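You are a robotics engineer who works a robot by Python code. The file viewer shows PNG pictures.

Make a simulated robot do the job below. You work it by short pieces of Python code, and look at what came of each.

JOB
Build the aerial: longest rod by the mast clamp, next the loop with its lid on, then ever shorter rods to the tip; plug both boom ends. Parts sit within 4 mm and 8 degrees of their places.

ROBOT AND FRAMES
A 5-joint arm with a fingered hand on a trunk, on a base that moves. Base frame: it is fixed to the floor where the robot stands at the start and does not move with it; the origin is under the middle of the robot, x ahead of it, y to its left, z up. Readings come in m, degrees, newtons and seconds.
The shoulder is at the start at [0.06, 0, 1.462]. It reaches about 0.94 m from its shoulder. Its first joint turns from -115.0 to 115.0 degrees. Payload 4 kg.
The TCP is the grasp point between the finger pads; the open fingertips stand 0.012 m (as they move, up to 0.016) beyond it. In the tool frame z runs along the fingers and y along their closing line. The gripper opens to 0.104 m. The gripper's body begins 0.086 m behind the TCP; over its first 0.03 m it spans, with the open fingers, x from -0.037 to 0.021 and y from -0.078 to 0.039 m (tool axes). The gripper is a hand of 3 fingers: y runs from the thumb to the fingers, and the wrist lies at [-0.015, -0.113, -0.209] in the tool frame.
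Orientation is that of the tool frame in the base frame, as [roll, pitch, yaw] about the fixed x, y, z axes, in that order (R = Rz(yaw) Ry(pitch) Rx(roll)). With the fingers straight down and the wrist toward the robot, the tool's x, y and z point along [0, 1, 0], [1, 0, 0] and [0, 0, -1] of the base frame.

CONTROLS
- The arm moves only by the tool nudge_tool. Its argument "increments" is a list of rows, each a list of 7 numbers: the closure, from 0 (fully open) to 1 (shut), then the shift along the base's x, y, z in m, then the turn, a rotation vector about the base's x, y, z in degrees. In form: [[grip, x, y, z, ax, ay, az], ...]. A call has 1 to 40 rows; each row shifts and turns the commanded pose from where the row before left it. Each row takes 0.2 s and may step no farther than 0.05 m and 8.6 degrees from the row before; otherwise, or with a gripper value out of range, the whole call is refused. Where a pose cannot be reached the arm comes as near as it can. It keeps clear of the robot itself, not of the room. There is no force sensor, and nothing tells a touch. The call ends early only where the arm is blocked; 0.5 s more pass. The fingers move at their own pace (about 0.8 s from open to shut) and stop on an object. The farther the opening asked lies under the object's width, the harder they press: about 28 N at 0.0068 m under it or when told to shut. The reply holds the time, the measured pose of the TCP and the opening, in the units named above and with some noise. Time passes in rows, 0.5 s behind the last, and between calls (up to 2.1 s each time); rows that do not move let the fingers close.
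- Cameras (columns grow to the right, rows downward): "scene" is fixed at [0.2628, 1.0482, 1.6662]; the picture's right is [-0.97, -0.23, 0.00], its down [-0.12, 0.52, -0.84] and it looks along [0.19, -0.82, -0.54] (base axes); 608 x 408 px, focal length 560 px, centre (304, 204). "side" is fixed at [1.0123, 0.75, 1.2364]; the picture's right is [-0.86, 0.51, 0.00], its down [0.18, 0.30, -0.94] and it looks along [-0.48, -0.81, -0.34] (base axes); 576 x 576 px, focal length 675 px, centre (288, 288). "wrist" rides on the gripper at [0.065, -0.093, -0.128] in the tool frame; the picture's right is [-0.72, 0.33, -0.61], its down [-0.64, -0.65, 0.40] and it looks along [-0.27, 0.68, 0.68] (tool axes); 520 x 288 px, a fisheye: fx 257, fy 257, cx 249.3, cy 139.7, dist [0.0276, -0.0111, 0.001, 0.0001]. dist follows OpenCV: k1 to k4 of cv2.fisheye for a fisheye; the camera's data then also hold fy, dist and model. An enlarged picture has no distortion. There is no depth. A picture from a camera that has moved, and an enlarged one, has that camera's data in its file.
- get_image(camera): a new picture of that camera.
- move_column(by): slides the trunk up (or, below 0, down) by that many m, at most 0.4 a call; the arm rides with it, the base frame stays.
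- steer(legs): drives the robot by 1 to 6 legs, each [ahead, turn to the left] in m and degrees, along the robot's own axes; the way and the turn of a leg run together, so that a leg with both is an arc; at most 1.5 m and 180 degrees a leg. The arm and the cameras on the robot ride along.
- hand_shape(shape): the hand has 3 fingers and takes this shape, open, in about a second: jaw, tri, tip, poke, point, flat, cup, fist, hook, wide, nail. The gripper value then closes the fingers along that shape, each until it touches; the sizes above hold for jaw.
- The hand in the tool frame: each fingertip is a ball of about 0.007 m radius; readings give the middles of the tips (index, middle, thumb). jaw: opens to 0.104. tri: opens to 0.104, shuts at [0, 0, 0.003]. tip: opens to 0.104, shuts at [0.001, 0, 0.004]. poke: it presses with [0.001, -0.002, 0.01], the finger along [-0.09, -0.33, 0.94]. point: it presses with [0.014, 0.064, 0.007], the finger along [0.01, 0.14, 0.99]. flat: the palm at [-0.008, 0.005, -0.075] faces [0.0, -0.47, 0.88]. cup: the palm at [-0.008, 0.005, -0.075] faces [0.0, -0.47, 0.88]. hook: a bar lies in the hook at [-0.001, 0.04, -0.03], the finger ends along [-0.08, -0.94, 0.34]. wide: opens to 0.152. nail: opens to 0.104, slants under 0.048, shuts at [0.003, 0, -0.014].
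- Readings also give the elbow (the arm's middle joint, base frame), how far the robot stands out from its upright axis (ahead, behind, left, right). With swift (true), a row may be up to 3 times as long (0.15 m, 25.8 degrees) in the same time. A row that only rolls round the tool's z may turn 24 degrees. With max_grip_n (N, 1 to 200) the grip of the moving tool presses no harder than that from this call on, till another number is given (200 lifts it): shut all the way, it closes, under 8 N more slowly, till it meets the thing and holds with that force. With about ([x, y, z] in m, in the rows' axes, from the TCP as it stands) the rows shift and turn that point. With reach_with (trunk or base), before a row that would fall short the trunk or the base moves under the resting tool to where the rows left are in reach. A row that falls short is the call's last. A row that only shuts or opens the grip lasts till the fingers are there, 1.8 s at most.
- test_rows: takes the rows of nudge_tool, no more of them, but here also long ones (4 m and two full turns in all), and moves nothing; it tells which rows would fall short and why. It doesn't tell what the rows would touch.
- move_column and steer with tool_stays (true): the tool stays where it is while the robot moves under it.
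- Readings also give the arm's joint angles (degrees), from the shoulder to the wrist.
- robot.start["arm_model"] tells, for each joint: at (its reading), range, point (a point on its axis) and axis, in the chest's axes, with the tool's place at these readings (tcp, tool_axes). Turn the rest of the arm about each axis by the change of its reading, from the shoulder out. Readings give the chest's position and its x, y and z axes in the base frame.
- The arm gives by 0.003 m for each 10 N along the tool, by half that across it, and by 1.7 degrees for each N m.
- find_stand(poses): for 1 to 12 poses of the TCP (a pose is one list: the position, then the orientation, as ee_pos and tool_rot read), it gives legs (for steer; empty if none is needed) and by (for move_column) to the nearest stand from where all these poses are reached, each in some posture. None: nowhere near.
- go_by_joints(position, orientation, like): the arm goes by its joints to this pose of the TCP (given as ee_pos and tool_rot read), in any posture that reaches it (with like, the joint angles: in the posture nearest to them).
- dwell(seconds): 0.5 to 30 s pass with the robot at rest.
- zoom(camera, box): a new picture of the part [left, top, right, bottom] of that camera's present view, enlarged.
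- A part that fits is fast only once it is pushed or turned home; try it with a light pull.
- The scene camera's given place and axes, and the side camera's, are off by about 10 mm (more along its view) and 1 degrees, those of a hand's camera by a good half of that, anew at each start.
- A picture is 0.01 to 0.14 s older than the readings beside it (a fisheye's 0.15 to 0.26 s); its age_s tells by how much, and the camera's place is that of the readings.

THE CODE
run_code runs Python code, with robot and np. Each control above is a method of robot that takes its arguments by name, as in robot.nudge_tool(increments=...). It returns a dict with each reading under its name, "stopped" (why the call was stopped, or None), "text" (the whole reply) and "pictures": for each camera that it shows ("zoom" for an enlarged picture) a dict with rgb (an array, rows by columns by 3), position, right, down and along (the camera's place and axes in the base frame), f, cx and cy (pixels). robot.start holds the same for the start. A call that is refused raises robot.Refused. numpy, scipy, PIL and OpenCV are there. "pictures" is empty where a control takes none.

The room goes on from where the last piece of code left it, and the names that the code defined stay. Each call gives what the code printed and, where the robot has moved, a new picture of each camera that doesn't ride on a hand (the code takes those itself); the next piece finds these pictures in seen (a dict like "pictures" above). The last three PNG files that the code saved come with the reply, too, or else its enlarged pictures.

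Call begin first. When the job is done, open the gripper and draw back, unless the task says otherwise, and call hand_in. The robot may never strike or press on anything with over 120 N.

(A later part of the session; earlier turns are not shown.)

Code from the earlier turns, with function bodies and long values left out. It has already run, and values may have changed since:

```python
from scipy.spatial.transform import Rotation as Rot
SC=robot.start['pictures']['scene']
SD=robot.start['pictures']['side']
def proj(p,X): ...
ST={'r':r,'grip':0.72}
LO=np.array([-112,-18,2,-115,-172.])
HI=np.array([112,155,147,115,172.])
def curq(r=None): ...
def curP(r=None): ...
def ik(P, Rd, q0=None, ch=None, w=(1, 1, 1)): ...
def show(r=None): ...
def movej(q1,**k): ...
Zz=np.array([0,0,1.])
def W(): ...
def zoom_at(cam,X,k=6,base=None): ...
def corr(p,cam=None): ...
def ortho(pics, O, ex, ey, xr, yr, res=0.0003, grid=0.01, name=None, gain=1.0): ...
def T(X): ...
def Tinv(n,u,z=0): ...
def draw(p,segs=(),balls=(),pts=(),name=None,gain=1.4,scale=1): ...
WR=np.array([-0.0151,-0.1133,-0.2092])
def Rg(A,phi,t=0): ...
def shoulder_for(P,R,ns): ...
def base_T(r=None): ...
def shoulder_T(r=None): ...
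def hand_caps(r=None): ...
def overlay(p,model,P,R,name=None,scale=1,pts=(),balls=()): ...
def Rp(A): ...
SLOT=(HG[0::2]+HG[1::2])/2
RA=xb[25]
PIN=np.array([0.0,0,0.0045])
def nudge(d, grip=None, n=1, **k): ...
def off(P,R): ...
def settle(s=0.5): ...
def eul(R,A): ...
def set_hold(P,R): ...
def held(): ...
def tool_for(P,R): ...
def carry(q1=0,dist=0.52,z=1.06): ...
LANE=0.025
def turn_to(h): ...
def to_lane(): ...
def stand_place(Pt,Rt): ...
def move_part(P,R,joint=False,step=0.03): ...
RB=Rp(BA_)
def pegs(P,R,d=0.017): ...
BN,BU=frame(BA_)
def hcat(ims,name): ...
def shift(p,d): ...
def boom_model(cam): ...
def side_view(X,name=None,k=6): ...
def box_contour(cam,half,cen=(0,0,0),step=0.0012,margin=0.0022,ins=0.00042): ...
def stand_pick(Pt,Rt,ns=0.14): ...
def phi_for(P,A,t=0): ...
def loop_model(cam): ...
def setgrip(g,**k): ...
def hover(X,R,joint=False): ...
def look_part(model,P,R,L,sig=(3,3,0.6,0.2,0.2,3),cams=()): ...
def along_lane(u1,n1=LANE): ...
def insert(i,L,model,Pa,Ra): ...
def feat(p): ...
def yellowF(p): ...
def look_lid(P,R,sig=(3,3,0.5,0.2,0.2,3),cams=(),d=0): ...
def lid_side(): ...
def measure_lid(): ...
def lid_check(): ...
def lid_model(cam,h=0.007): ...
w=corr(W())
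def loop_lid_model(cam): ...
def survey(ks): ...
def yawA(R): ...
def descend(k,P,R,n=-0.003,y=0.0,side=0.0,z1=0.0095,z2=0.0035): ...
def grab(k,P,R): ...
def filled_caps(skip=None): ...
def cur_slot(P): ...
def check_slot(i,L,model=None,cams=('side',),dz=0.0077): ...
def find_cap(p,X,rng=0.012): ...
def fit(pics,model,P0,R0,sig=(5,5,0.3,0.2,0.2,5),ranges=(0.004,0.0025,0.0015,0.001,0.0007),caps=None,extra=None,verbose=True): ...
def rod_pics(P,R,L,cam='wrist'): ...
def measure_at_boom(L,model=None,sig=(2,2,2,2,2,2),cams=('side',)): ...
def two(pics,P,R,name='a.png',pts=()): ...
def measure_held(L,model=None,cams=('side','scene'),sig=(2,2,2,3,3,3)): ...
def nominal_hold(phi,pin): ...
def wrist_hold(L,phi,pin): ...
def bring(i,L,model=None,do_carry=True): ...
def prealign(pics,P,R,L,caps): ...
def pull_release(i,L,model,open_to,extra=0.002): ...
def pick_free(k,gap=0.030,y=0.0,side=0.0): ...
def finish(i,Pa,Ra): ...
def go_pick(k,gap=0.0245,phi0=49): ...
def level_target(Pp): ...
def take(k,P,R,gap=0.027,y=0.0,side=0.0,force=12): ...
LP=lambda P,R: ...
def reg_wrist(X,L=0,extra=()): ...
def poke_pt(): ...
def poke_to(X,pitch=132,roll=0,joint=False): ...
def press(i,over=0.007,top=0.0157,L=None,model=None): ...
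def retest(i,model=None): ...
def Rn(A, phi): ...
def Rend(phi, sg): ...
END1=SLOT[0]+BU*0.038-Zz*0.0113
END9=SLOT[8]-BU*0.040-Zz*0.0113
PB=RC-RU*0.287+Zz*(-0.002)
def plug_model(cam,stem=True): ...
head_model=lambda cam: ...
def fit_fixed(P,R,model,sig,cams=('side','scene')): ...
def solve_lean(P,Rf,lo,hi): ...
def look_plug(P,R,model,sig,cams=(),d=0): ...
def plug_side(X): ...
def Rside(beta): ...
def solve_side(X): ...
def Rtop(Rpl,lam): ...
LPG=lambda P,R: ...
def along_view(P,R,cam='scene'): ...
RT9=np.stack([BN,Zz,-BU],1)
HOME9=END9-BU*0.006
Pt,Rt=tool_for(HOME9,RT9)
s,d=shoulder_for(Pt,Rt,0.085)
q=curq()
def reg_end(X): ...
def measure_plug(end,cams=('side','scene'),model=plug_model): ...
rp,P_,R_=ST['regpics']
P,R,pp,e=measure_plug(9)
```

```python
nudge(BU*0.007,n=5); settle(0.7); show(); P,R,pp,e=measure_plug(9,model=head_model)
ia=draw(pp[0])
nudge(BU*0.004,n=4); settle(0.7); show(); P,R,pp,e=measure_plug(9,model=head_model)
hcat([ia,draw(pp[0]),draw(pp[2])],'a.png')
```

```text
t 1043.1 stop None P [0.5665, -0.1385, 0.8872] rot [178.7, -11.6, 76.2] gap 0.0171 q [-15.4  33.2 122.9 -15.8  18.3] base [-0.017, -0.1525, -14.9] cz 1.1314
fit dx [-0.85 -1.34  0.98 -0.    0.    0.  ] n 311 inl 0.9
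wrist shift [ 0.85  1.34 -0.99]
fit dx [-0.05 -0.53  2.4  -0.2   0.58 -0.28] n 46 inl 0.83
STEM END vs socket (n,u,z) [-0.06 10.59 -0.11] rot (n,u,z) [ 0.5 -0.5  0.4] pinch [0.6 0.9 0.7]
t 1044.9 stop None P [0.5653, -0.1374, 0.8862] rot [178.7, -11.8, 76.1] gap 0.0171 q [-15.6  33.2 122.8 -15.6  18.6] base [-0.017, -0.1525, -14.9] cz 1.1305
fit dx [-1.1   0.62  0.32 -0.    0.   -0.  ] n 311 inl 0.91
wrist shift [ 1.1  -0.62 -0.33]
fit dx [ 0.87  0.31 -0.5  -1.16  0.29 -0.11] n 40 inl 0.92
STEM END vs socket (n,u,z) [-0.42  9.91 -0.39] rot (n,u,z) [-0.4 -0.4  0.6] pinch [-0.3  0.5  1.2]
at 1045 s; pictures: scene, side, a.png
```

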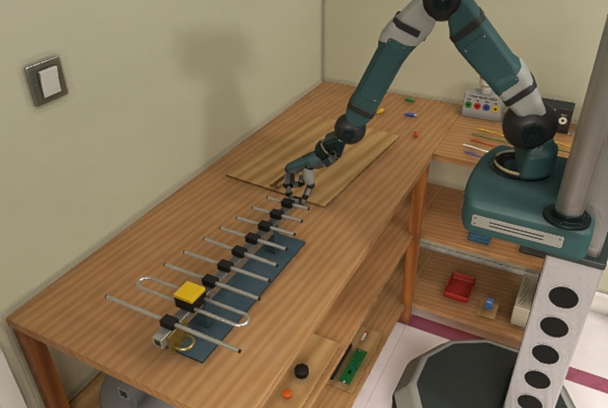

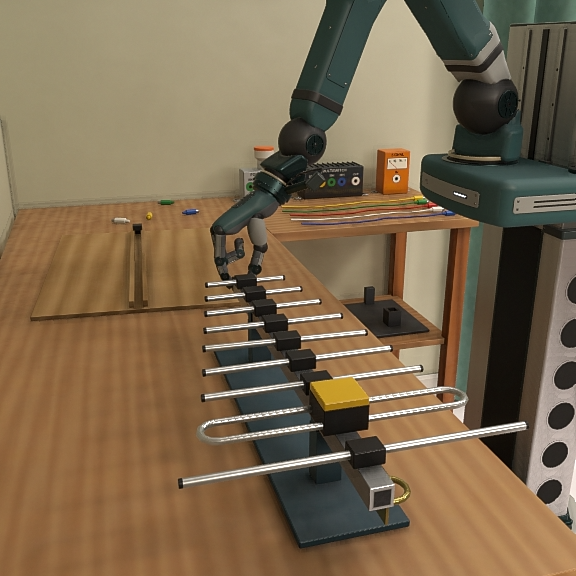

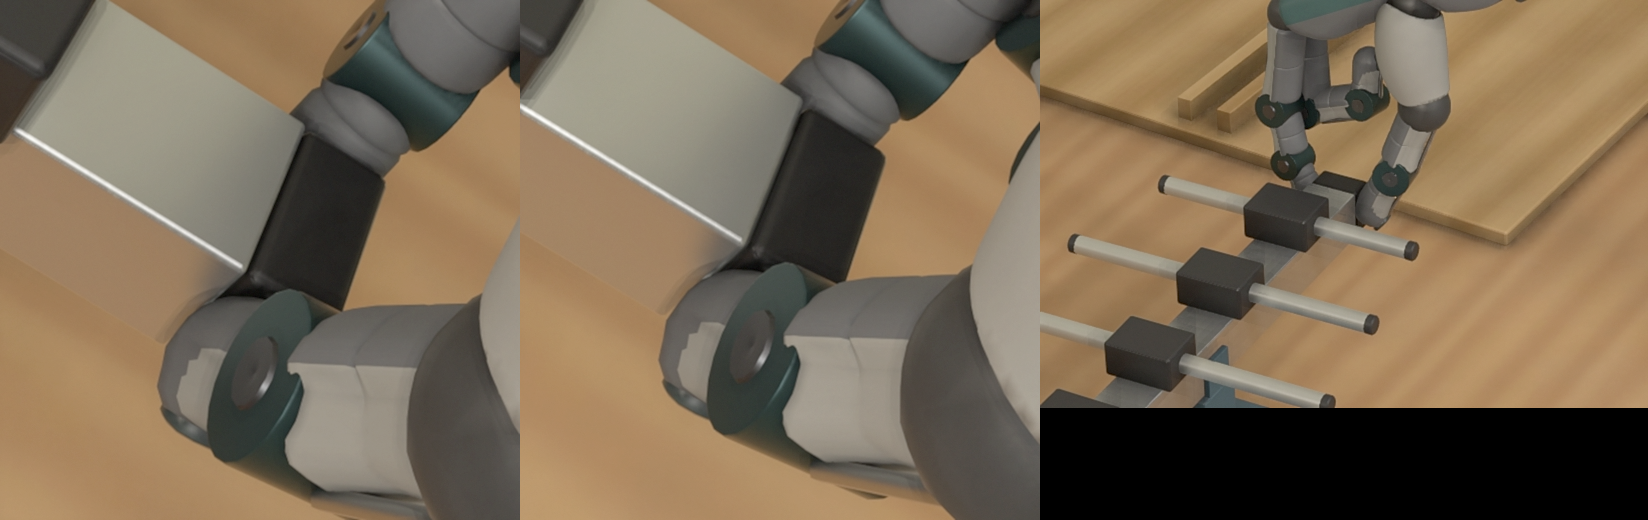

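```python
import inspect
print(curP(),curq())
```

```text
[ 0.5653 -0.1374  0.8862] [-15.6  33.2 122.8 -15.6  18.6]
at 1045 s; pictures: none, as the robot has not moved
```

```python
def hu(): return round(float((curP()-END9)@BU*1000),1)
print('hand u',hu())
nudge(BU*0.002,n=2); settle(0.6); print('hand u',hu(),ST['r']['stopped'])
ia=draw(zoom_at('side',END9,6,corr(SD)))
nudge(-BU*0.006,n=4); settle(0.6); print('hand u',hu())
setgrip(1.0,max_grip_n=3); settle(0.6); print('hand u',hu(),ST['r']['finger_gap'])
ib=draw(zoom_at('side',END9,6,corr(SD)))
nudge(-BU*0.005,n=5); settle(0.8); print('hand u',hu(),ST['r']['finger_gap'])
ic=draw(zoom_at('side',END9,6,corr(SD)))
hcat([ia,ib,ic]).save('/tmp/a.png')
w=corr(W()); draw(zoom_at('wrist',END9,5,w)).save('/tmp/b.png')
```

```text
hand u -7.6
hand u -4.9 None
hand u -9.4
hand u -8.9 0.0161
hand u -13.0 0.0163
Traceback (most recent call last):
  File "code101", line 10, in <module>
    hcat([ia,ib,ic]).save('/tmp/a.png')
    ~~~~^^^^^^^^^^^^
TypeError: hcat() missing 1 required positional argument: 'name'
at 1051 s; pictures: scene, side, 2326_zoom.png, 2331_zoom.png, 2334_zoom.png
```

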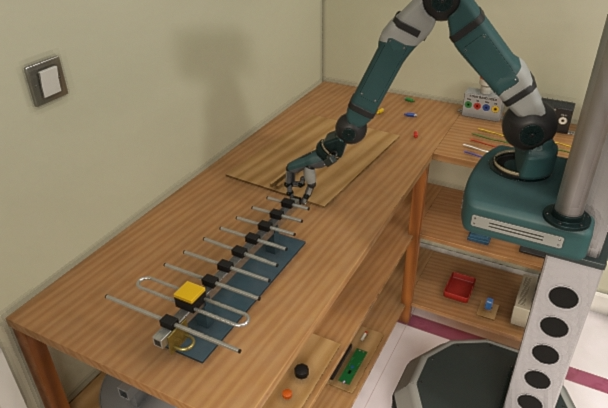

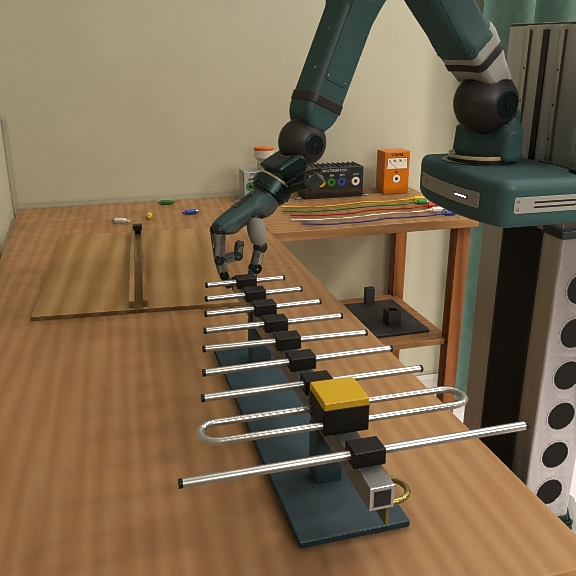

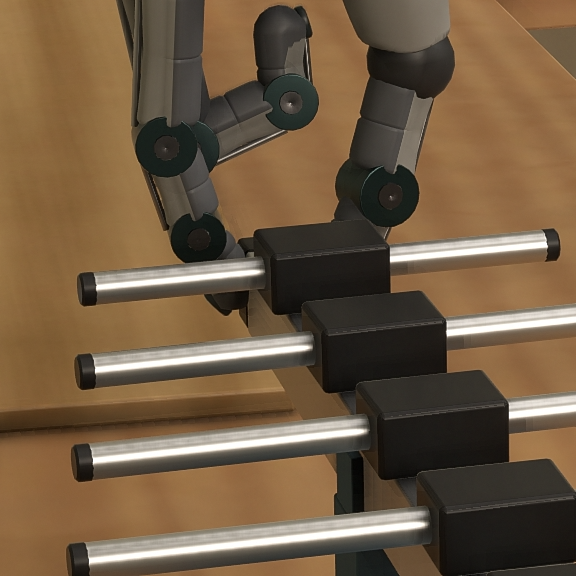

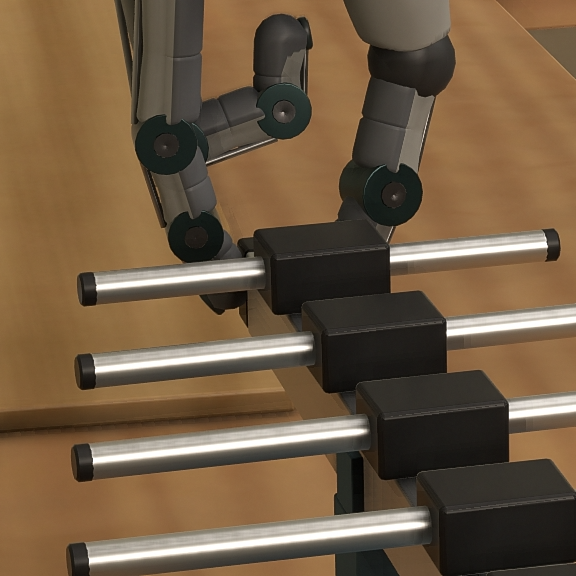

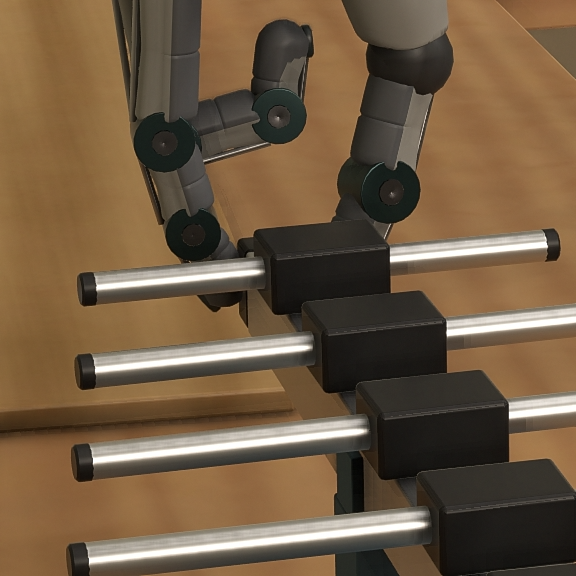

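```python
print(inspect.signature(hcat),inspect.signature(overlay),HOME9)
P9=END9-BU*0.006
set_hold(P9,RT9)
Pa,Ra,pics,e=measure_plug(9,model=head_model)
draw(pics[0]).save('/tmp/a.png'); overlay(pics[0],head_model,Pa,Ra).save('/tmp/b.png')
```

```text
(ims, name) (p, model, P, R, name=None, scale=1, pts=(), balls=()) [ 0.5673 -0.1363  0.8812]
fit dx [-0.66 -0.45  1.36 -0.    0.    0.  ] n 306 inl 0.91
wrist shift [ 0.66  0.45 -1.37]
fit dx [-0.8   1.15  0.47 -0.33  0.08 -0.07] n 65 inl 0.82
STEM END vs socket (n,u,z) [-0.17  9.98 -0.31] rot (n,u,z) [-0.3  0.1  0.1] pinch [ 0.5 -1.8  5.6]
at 1051 s; pictures: a.png, b.png
```

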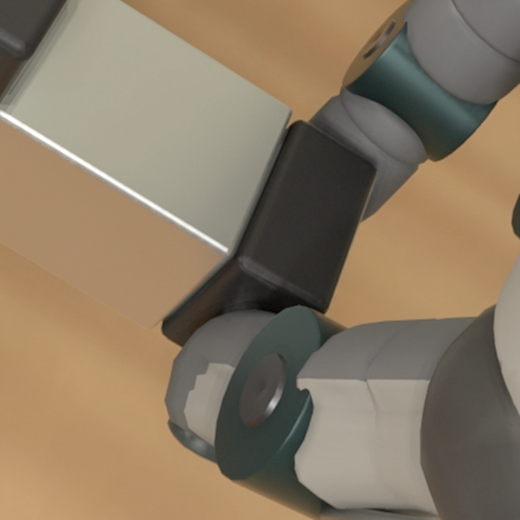

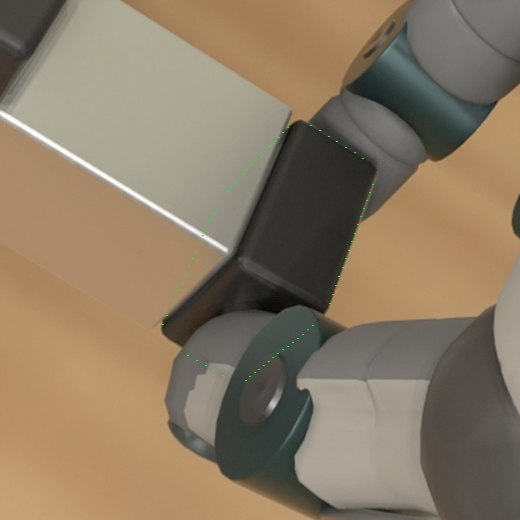

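```python
setgrip(0.68); settle(0.5)
nudge(Zz*0.03-BU*0.005,n=3); settle(0.6)
w=corr(W()); draw(zoom_at('wrist',END9,5,w)).save('/tmp/a.png')
nudge(Zz*0.10,n=4); settle(0.5); show()
print(T(PB),base_T(),shoulder_T())
```

```text
t 1056.6 stop None P [0.5633, -0.147, 1.0152] rot [178.6, -11.2, 75.8] gap 0.0343 q [-14.5  14.8 122.2   3.2  17.7] base [-0.017, -0.1526, -14.9] cz 1.1297
[ 0.696  -0.5986  0.8258] (np.float64(0.023138208861280506), np.float64(-0.15172037862690615), -0.47000000000000064) [ 0.0831 -0.1522  1.1297]
at 1057 s; pictures: scene, side, a.png
```

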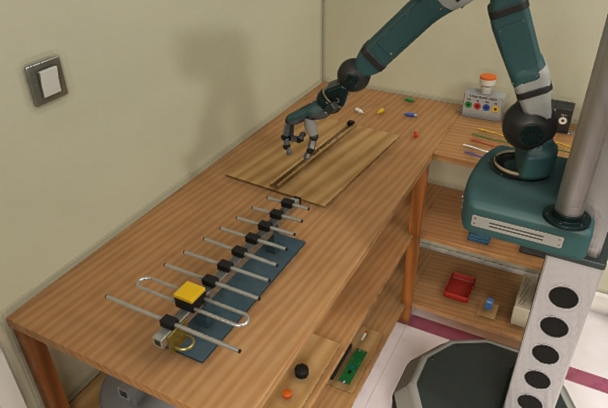

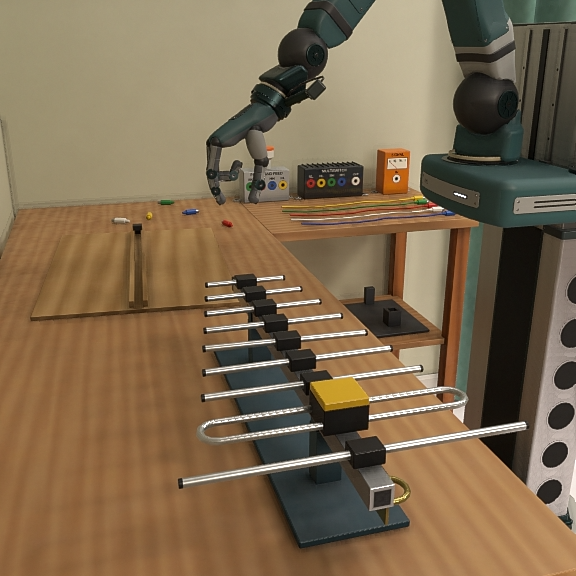

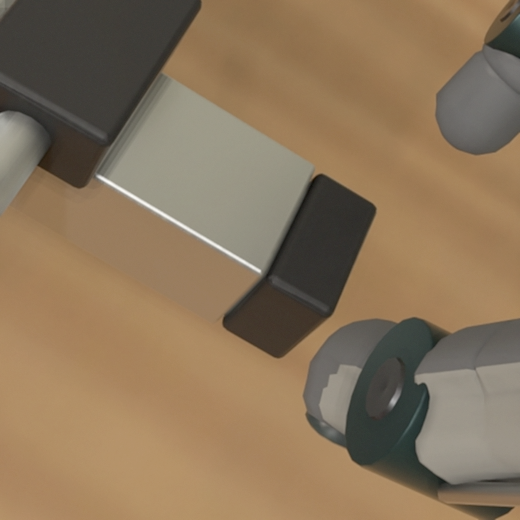

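```python
print({k:v for k,v in ST['r'].items() if k not in('text','pictures')})
for phi in (40,44,48,52,56):
    Rt=Rg(RA,phi); Pt=PB+Zz*0.0015-Rt@PIN
    print(phi,'pick',shoulder_for(Pt,Rt,0.14),shoulder_for(Pt,Rt,0.085))
RT1=np.stack([np.cross(-BN,BU),-BN,BU],1); HOME1=END1+BU*0.006
print(np.linalg.det(RT1),T(HOME1))
for phi in (40,44,48,52,56):
    nominal_hold(phi,[0,0,0.0015]); Pt,Rt=tool_for(HOME1,RT1)
    print(phi,'place',[T(Rt[:,i]).round(2) for i in range(3)],shoulder_for(Pt,Rt,LANE), 'wrist',T(Pt+Rt@WR))
print(LO,HI)
```

```text
{'stopped': None, 'clock': 1056.6, 'ee_pos': [0.5633, -0.147, 1.0152], 'tool_rot': [178.6, -11.2, 75.8], 'finger_gap': 0.0343, 'shape': 'tip', 'fingertips': [[-0.0008, 0.0238, 0.004], [-0.0096, -0.0039, -0.0469], [-0.0002, -0.025, 0.0033]], 'joint angles': [-14.5, 14.8, 0.0, 122.2, 0.0, 3.2, 17.7], 'elbow': [0.1663, -0.1693, 1.4498], 'trunk travel left (down, up)': [-0.644, 0.346], 'robot x, y, heading': [-0.017, -0.1526, -14.9], 'stands out': [0.605, 0.286, 0.326, 0.326], 'chest position': [-0.0154, -0.1527, 1.1297], 'chest axes': [[0.9661, -0.258, -0.0001], [0.258, 0.9661, -0.0001], [0.0002, 0.0001, 1.0]]}
40 pick (array([0.14  , 0.0923]), np.float64(0.7030876667456254)) (array([0.085 , 0.1673]), np.float64(0.7961004277253921))
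44 pick (array([0.14  , 0.0365]), np.float64(0.6518349733616897)) (array([0.085 , 0.1057]), np.float64(0.7402693034567984))
48 pick (array([ 0.14 , -0.008]), np.float64(0.6108737267216274)) (array([0.085 , 0.0567]), np.float64(0.6957561922353592))
52 pick (array([ 0.14  , -0.0437]), np.float64(0.5777105036094937)) (array([0.085 , 0.0172]), np.float64(0.6598009498353665))
56 pick (array([ 0.14  , -0.0727]), np.float64(0.5506632092157235)) (array([ 0.085 , -0.0148]), np.float64(0.6305392535491648))
1.0 [0.583  0.5614 0.8812]
40 place [array([-0.  ,  0.64, -0.77]), array([1., 0., 0.]), array([ 0.  , -0.77, -0.64])] (array([0.025, 1.168]), np.float64(0.6333625545830124)) wrist [0.4695 0.7168 1.0301]
44 place [array([-0.  ,  0.69, -0.72]), array([1., 0., 0.]), array([ 0.  , -0.72, -0.69])] (array([0.025 , 1.1297]), np.float64(0.6140840188124804)) wrist [0.4695 0.7061 1.0405]
48 place [array([-0.  ,  0.74, -0.67]), array([1., 0., 0.]), array([ 0.  , -0.67, -0.74])] (array([0.025 , 1.0887]), np.float64(0.5940783380002446)) wrist [0.4695 0.6946 1.0501]
52 place [array([-0.  ,  0.79, -0.62]), array([1., 0., 0.]), array([ 0.  , -0.62, -0.79])] (array([0.025 , 1.0451]), np.float64(0.5736796890077975)) wrist [0.4696 0.6825 1.0589]
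56 place [array([-0.  ,  0.83, -0.56]), array([1., 0., 0.]), array([ 0.  , -0.56, -0.83])] (array([0.025 , 0.9992]), np.float64(0.5532641282730357)) wrist [0.4696 0.6698 1.0668]
[-112.  -18.    2. -115. -172.] [112. 155. 147. 115. 172.]
at 1057 s; pictures: none, as the robot has not moved
```

```python
za=zoom_at('side',END1,6,corr(SD)); zb=zoom_at('scene',END1,6,corr(SC))
draw(za).save('/tmp/a.png'); draw(zb).save('/tmp/b.png')
o1=ortho([za],END1,BN,BU,(-0.07,0.04),(-0.07,0.04),res=0.0002,grid=0.01,gain=1.3)
o2=ortho([zb],END1,BN,BU,(-0.07,0.04),(-0.07,0.04),res=0.0002,grid=0.01,gain=1.3)
hcat([o1,o2],'/tmp/c.png')
```

```text
at 1057 s; pictures: a.png, b.png, c.png
```

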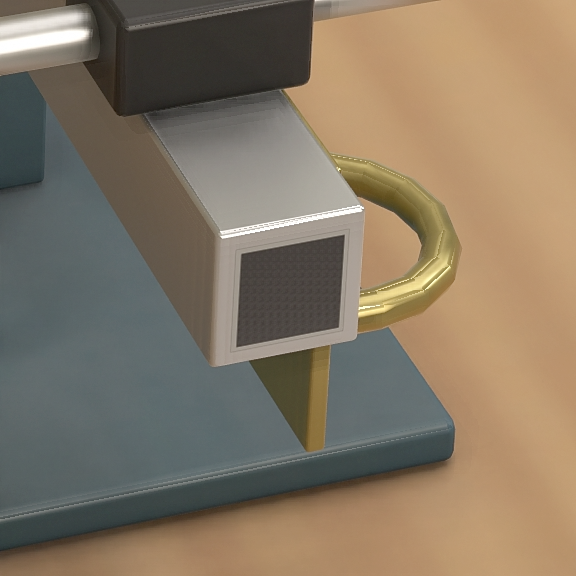

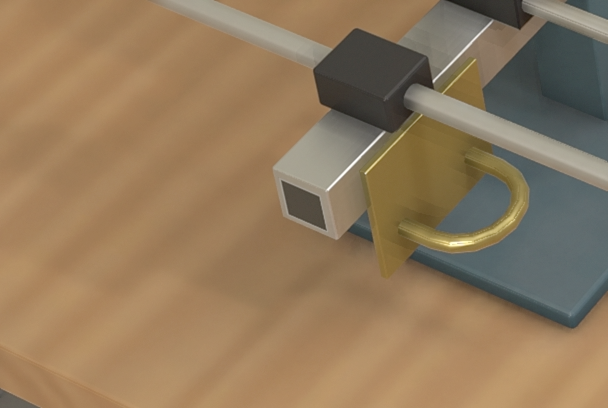

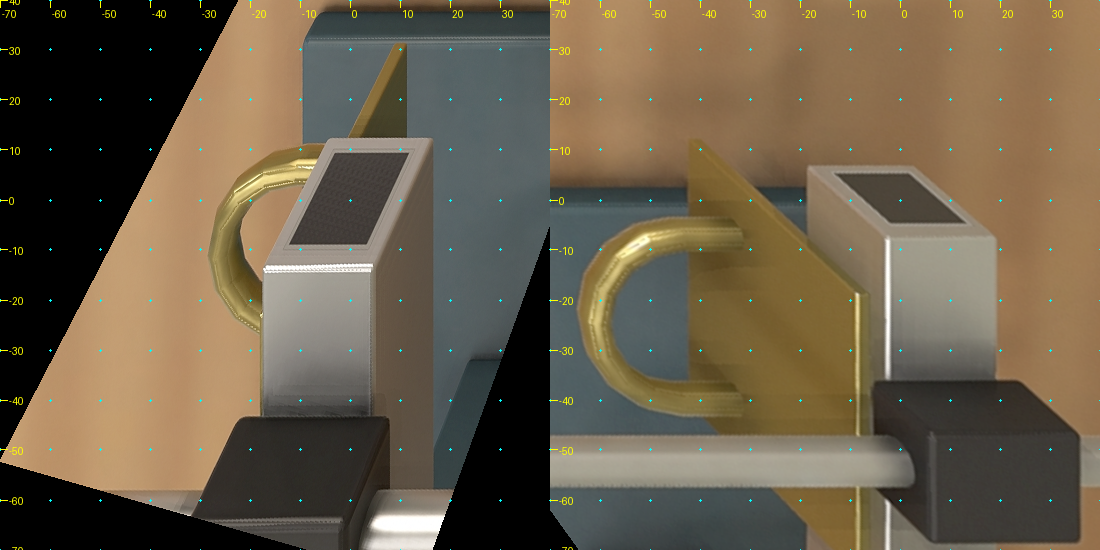

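```python
carry(q1=30,dist=0.50,z=1.08)
Rt=Rg(RA,48); Pt=PB+Zz*0.0015-Rt@PIN
stand_pick(Pt,Rt)
phi=phi_for(PB+Zz*0.0015,RA); print('phi',phi); Rt=Rg(RA,phi)
for dz in (0,0.04,0.1):
    print(ik(PB+Zz*dz-Rt@PIN,Rt,q0=np.r_[-48,60,70,-10,60]))
show()
```

```text
t 1060.5 stop None P [0.4134, -0.5028, 1.081] rot [178.7, -11.3, 31.1] gap 0.0343 q [ 30.    4.7 122.5  13.1  17.8] base [-0.017, -0.1526, -14.9] cz 1.1297
want shoulder [ 0.14  -0.008] 0.6108737267216274
steer [[0.0, -90.279]] -> [  0.0229  -0.1519 -89.27  ] None t 1064.5
steer [[-0.144, 0.0]] -> [  0.0211  -0.0085 -89.37  ] None t 1066.1
steer [[0.0, 89.37]] -> [ 0.0221 -0.0085  2.13  ] None t 1070.3
steer [[0.058, 0.0]] -> [ 0.0794 -0.0072  1.93  ] None t 1071.5
shoulder [ 0.1394 -0.0052  1.1299]
phi 47.8003213736665
(array([ 51.6263,  74.6964,  60.5032, -12.7535,  61.3768]), np.float64(1.2154547452773927e-09), array([ 0.0005, -0.001 ,  0.0017]))
(array([ 51.6263,  69.2648,  64.2309, -11.0495,  61.3768]), np.float64(1.2154867609924153e-09), array([ 0.0005, -0.001 ,  0.0017]))
(array([51.6263, 61.9844, 67.7976, -7.3358, 61.3768]), np.float64(1.2155027642603998e-09), array([ 0.0005, -0.001 ,  0.0017]))
t 1071.5 stop None P [0.5169, -0.3561, 1.0793] rot [178.7, -11.0, 33.7] gap 0.0343 q [ 30.1   4.8 122.5  12.9  17.5] base [0.0759, -0.0263, -12.5] cz 1.1299
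at 1072 s; pictures: scene, side
```

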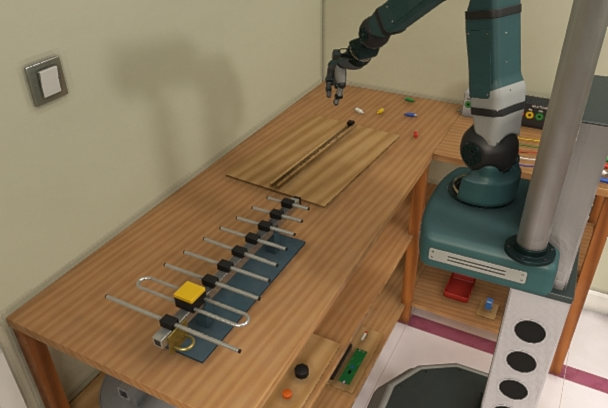

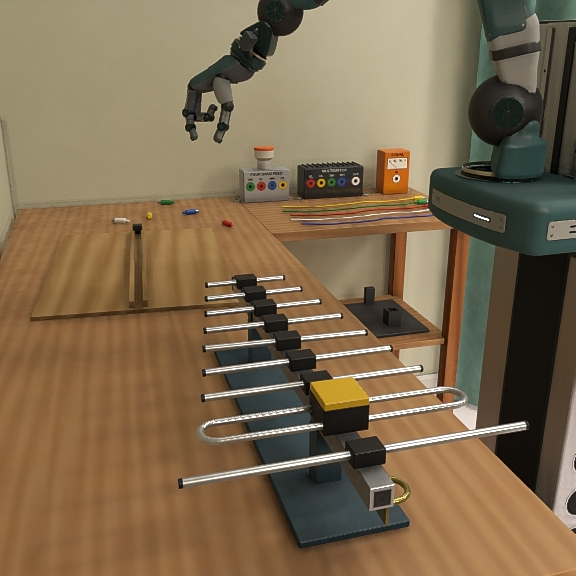

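```python
setgrip(0.70)
print(hover(PB+Zz*0.09,Rt,joint=True)); 
print(hover(PB+Zz*0.035,Rt)); settle(0.7); show()
P,R,pics=look_plug(PB,Rp(RA),head_model,sig=(3,3,0.3,0.3,0.3,4))
overlay(pics[0],head_model,P,R).save('/tmp/a.png'); draw(W()).save('/tmp/b.png'); print(eul(R,RA))
```

```text
[-0.0275  0.057  -0.0987]
[ 0.0358 -0.0732  0.1271]
t 1077.3 stop None P [0.5229, -0.7535, 0.8646] rot [-179.9, -47.7, -18.6] gap 0.0317 q [ 51.6  70.4  62.4 -10.3  61.4] base [0.0758, -0.0263, -12.4] cz 1.13
fit dx [ 0.7  -2.25  0.02 -0.   -0.   -0.07] n 10 inl 1.0
plug [ 0.6965 -0.6009  0.8258] pinch [ 0.91  1.35 35.75] tool y in part [ 0.003 -1.    -0.001] tool z [ 0.74   0.003 -0.673]
[-0.   -0.   -0.07]
at 1077 s; pictures: scene, side, a.png, b.png
```

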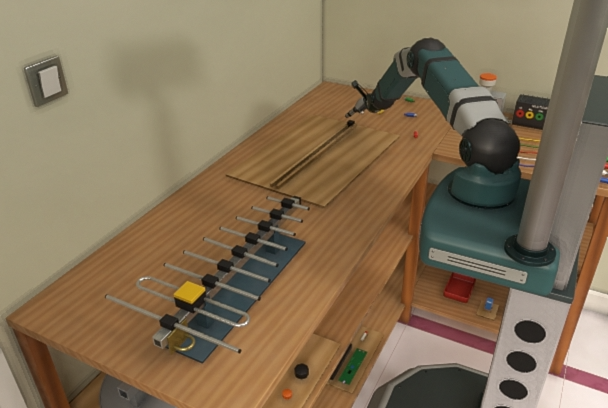

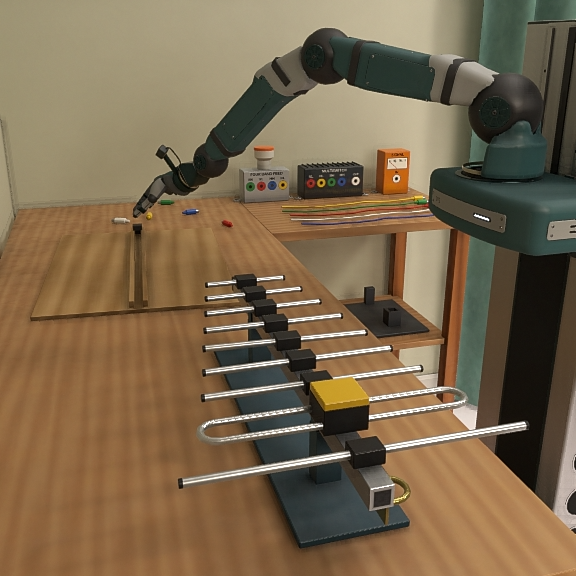

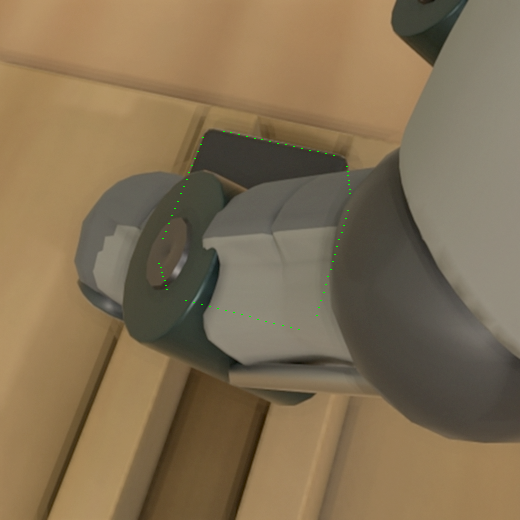

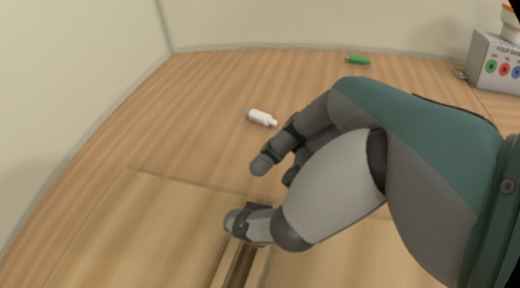

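```python
nudge(R@(np.array([0,0,0.016])-off(P,R)),n=3); settle(0.7)
P,R,pics=look_plug(P,R,head_model,sig=(3,3,0.3,0.3,0.3,4))
overlay(pics[0],head_model,P,R).save('/tmp/a.png'); print(eul(R,RA)); plug_side(P).save('/tmp/b.png')
```

```text
fit dx [ 0.54  0.03  0.   -0.   -0.    0.45] n 31 inl 1.0
plug [ 0.697  -0.6009  0.8258] pinch [-0.18  1.76 16.85] tool y in part [-0.005 -1.    -0.001] tool z [ 0.74  -0.003 -0.673]
[-0.   -0.    0.38]
at 1079 s; pictures: scene, side, a.png, b.png
```

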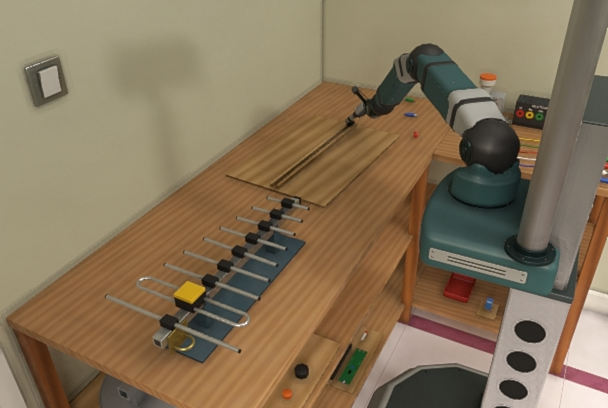

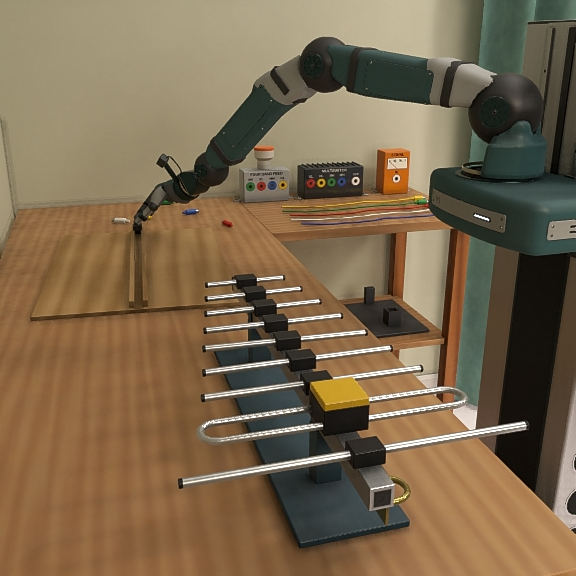

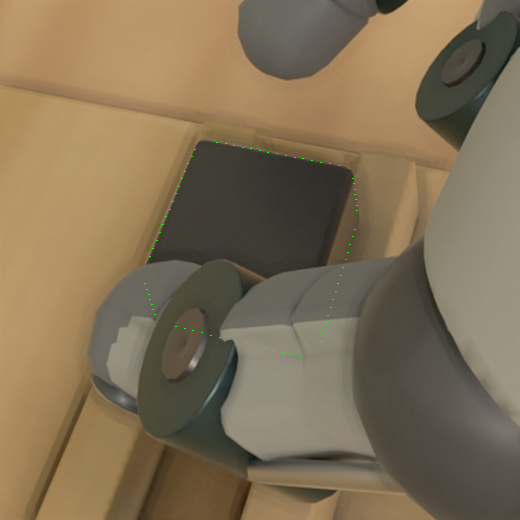

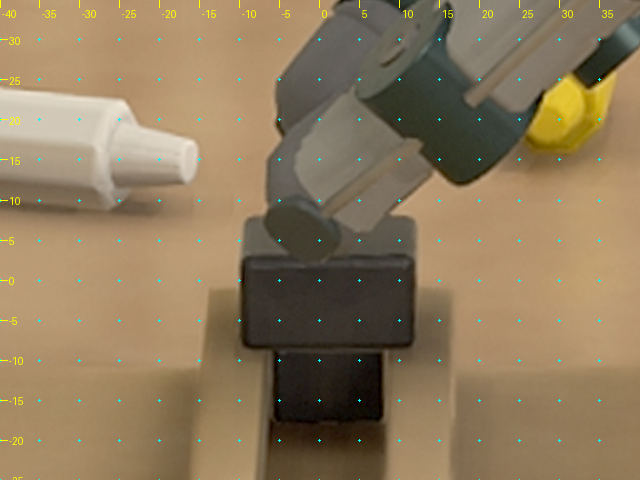

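```python
nudge(R@(np.array([0,0,0.008])-off(P,R)),n=3); settle(0.7)
P,R,pics=look_plug(P,R,head_model,sig=(3,3,0.3,0.3,0.3,4))
nudge(R@(np.array([0,0,0.0012])-off(P,R)),n=3); settle(0.7)
P,R,pics=look_plug(P,R,head_model,sig=(3,3,0.3,0.3,0.3,4))
overlay(pics[0],head_model,P,R).save('/tmp/a.png'); print(eul(R,RA)); plug_side(P).save('/tmp/b.png'); print(ST['r']['fingertips'],PIN)
```

```text
fit dx [ 0.97  0.33 -0.01  0.   -0.    0.29] n 34 inl 0.94
plug [ 0.698  -0.6007  0.8258] pinch [ 0.7  -1.02  7.35] tool y in part [-0.01  -1.    -0.001] tool z [ 0.74  -0.006 -0.673]
fit dx [-1.62 -0.02  0.    0.    0.01 -0.39] n 48 inl 0.94
plug [ 0.6964 -0.6006  0.8258] pinch [-0.33  1.3   0.75] tool y in part [-0.003 -1.    -0.001] tool z [ 0.74  -0.001 -0.673]
[0.   0.01 0.28]
[[0.0001, 0.0228, 0.0034], [-0.0096, -0.0039, -0.0469], [0.0, -0.0229, 0.0035]] [0.     0.     0.0045]
at 1082 s; pictures: scene, side, a.png, b.png
```

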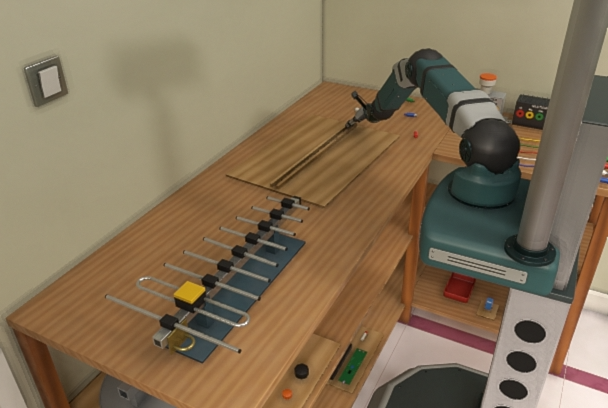

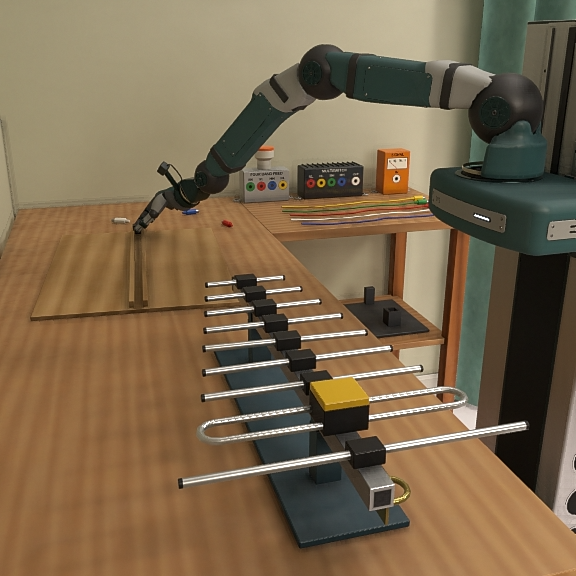

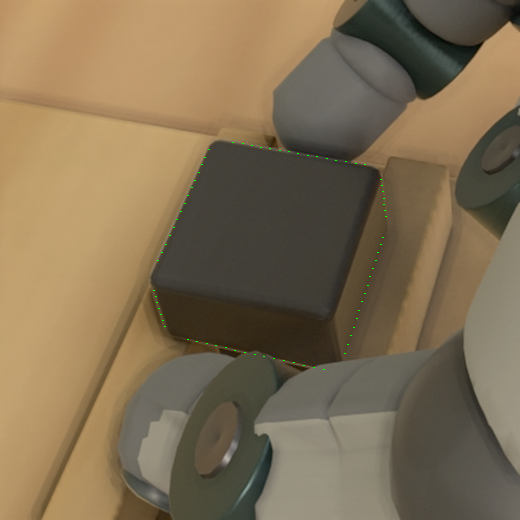

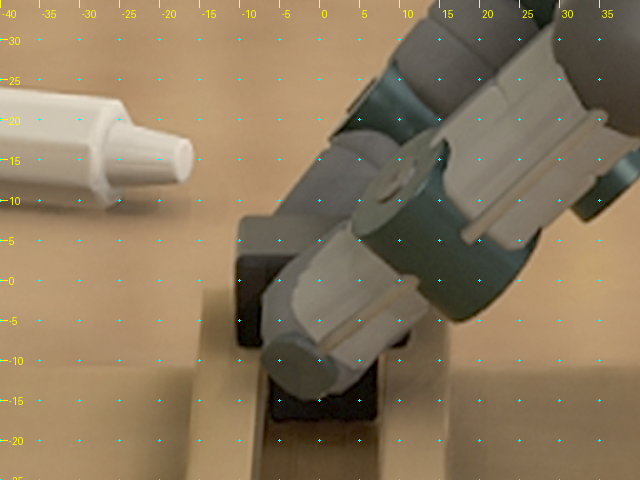

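```python
nudge(R@np.array([0.0002,-0.001,0.0002]),n=1); settle(0.6)
setgrip(1.0,max_grip_n=5); settle(0.5); setgrip(1.0,max_grip_n=14); settle(0.5); print('gap',ST['r']['finger_gap'])
P,R,pics=look_plug(P,R,head_model,sig=(2,2,1,1.5,1.5,3)); set_hold(P,R)
nudge(Zz*0.016,n=4); nudge(Zz*0.02,n=2); settle(0.7); print('gap',ST['r']['finger_gap'])
P,R=held(); P,R,pics=look_plug(P,R,plug_model,sig=(1.5,1.5,1.5,3,3,3),cams=('side','scene')); set_hold(P,R); print(eul(R,RA))
overlay(pics[0],plug_model,P,R).save('/tmp/a.png'); plug_side(P).save('/tmp/b.png')
```

```text
gap 0.0175
fit dx [-0.74  1.06 -0.33 -0.11 -0.06  1.18] n 20 inl 0.95
plug [ 0.6957 -0.5995  0.8255] pinch [ 2.4  -0.1   1.58] tool y in part [-0.024 -1.    -0.003] tool z [ 0.739 -0.015 -0.674]
gap 0.0175
fit dx [ 1.03  2.46  1.47 -0.22 -0.51  0.53] n 122 inl 0.93
plug [ 0.6966 -0.5985  0.8642] pinch [ 1.35 -2.58  0.09] tool y in part [-0.033 -0.999 -0.007] tool z [ 0.733 -0.02  -0.68 ]
[-0.33 -0.55  2.  ]
at 1089 s; pictures: scene, side, a.png, b.png
```

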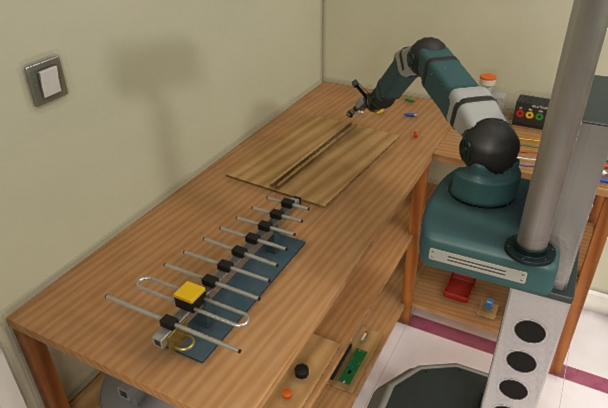

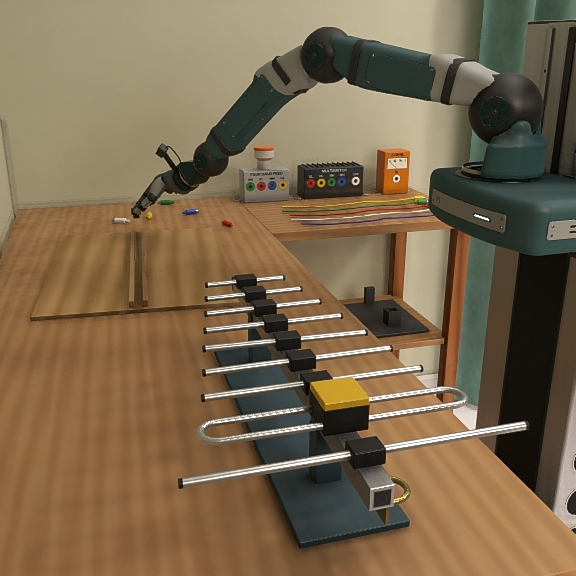

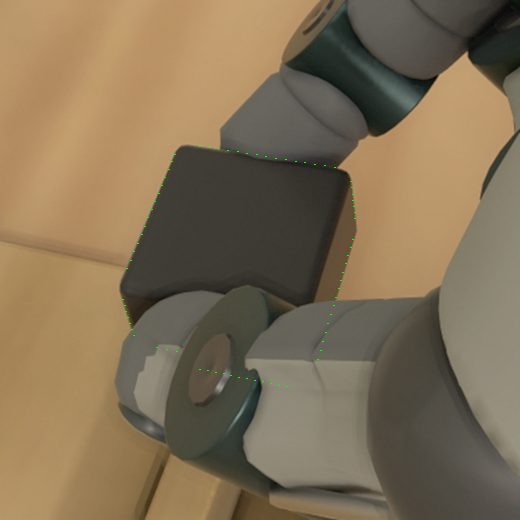

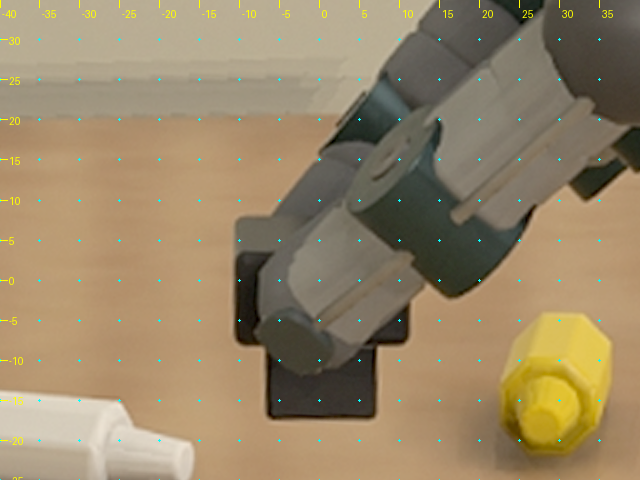

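```python
nudge(Zz*0.08,n=3); 
carry(q1=-60,dist=0.56,z=1.06)
Pt,Rt=tool_for(HOME1,RT1)
print(shoulder_for(Pt,Rt,LANE))
stand_place(Pt,Rt); show()
for d in (0,0.012,0.03):
    Pt,Rt=tool_for(HOME1+BU*d,RT1); print(ik(Pt,Rt,q0=np.r_[-48,50,70,-10,-60]))
```

```text
t 1100.7 stop None P [0.4823, 0.4045, 1.0612] rot [179.7, -47.8, 93.5] gap 0.0172 q [-60.2  14.3 128.5 -20.5  61.4] base [0.0758, -0.0263, -12.4] cz 1.13
(array([0.025 , 1.0883]), np.float64(0.5911461774682916))
want shoulder [0.025  1.0883] 0.5911461774682916
steer [[-0.055, 0.0]] -> [ 0.0256 -0.0075  1.93  ] None t 1102.1
steer [[0.0, -91.902]] -> [  0.0253  -0.0077 -91.57  ] None t 1106.3
steer [[-0.694, 0.0]] -> [  0.0443   0.6804 -91.47  ] None t 1110.2
steer [[0.0, 3.837]] -> [  0.0442   0.6805 -87.77  ] None t 1111.0
steer [[-0.468, 0.0]] -> [  0.0251   1.1501 -87.37  ] None t 1113.8
shoulder [0.0278 1.0902 1.1308] wanted [0.0278 1.0858]
t 1113.8 stop None P [0.7428, 0.7041, 1.0613] rot [179.8, -47.9, 3.9] gap 0.0165 q [-60.2  14.4 128.5 -20.6  61.4] base [0.3076, 1.1056, -101.8] cz 1.1308
(array([-45.6084,  60.172 ,  74.816 , -10.5565, -55.647 ]), np.float64(1.22250138271126e-07), array([-0.067 ,  0.1001, -0.1634]))
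(array([-46.2677,  58.9902,  77.3145, -11.8727, -55.2555]), np.float64(2.0755327405040123e-07), array([ 0.1146, -0.167 ,  0.2745]))
(array([-47.2823,  57.326 ,  80.8476, -13.7336, -54.6518]), np.float64(7.281803119721434e-07), array([ 0.4065, -0.5704,  0.9478]))
at 1114 s; pictures: scene, side
```

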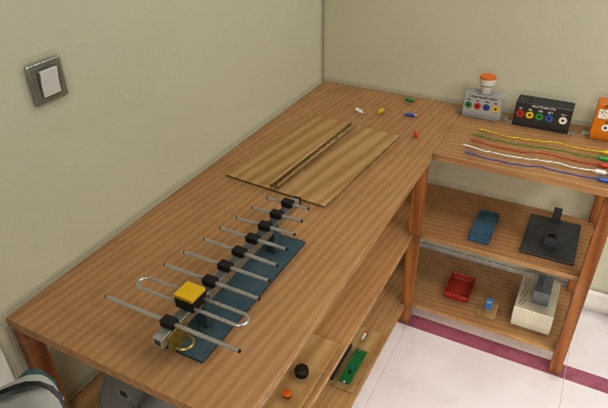

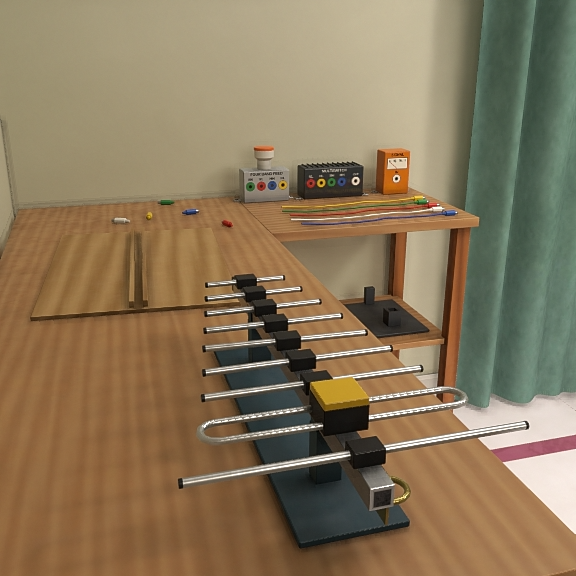

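```python
settle(0.6); print('gap',ST['r']['finger_gap'])
P,R=held(); P,R,pics=look_plug(P,R,head_model,sig=(1.5,1.5,1.5,2,2,2)); overlay(pics[0],head_model,P,R).save('/tmp/a.png')
set_hold(P,R)
move_part(HOME1+BU*0.05+Zz*0.09,RT1,joint=True); 
move_part(HOME1+BU*0.035,RT1); settle(0.7); show()
Pa,Ra,pics,e=measure_plug(1)
hcat([overlay(p,plug_model,Pa,Ra).resize((480,int(480*p['rgb'].shape[0]/p['rgb'].shape[1]))) for p in pics],'/tmp/b.png')
rp,Pr,Rr=ST['regpics']; hcat([overlay(p,boom_model,Pr,Rr) for p in rp],'/tmp/c.png')
```

```text
gap 0.0165
fit dx [ 0.12 -2.08  1.51  0.2  -0.   -0.52] n 31 inl 0.77
plug [0.5459 0.8684 1.059 ] pinch [ 1.23 -0.49 -1.42] tool y in part [-0.024 -1.    -0.003] tool z [ 0.733 -0.015 -0.68 ]
orientation left over [ 0.72 -0.98  1.62]
orientation left over [ 0.48 -0.66  1.09]
t 1121.6 stop None P [0.7128, 0.4332, 0.8852] rot [177.4, 42.2, 74.5] gap 0.0169 q [-47.5  56.7  81.5 -13.3 -54.8] base [0.3075, 1.1051, -101.8] cz 1.1304
fit dx [-3.26  0.24  0.26  0.    0.   -0.  ] n 210 inl 0.65
wrist shift [ 3.26 -0.24 -0.26]
fit dx [ 1.96  0.8  -0.5   0.47  0.58 -0.15] n 44 inl 0.8
STEM END vs socket (n,u,z) [ 1.63 23.39 -0.34] rot (n,u,z) [ 0.1 -0.7  0.4] pinch [-0.7 -1.3 -0.9]
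at 1122 s; pictures: scene, side, a.png, b.png, c.png
```

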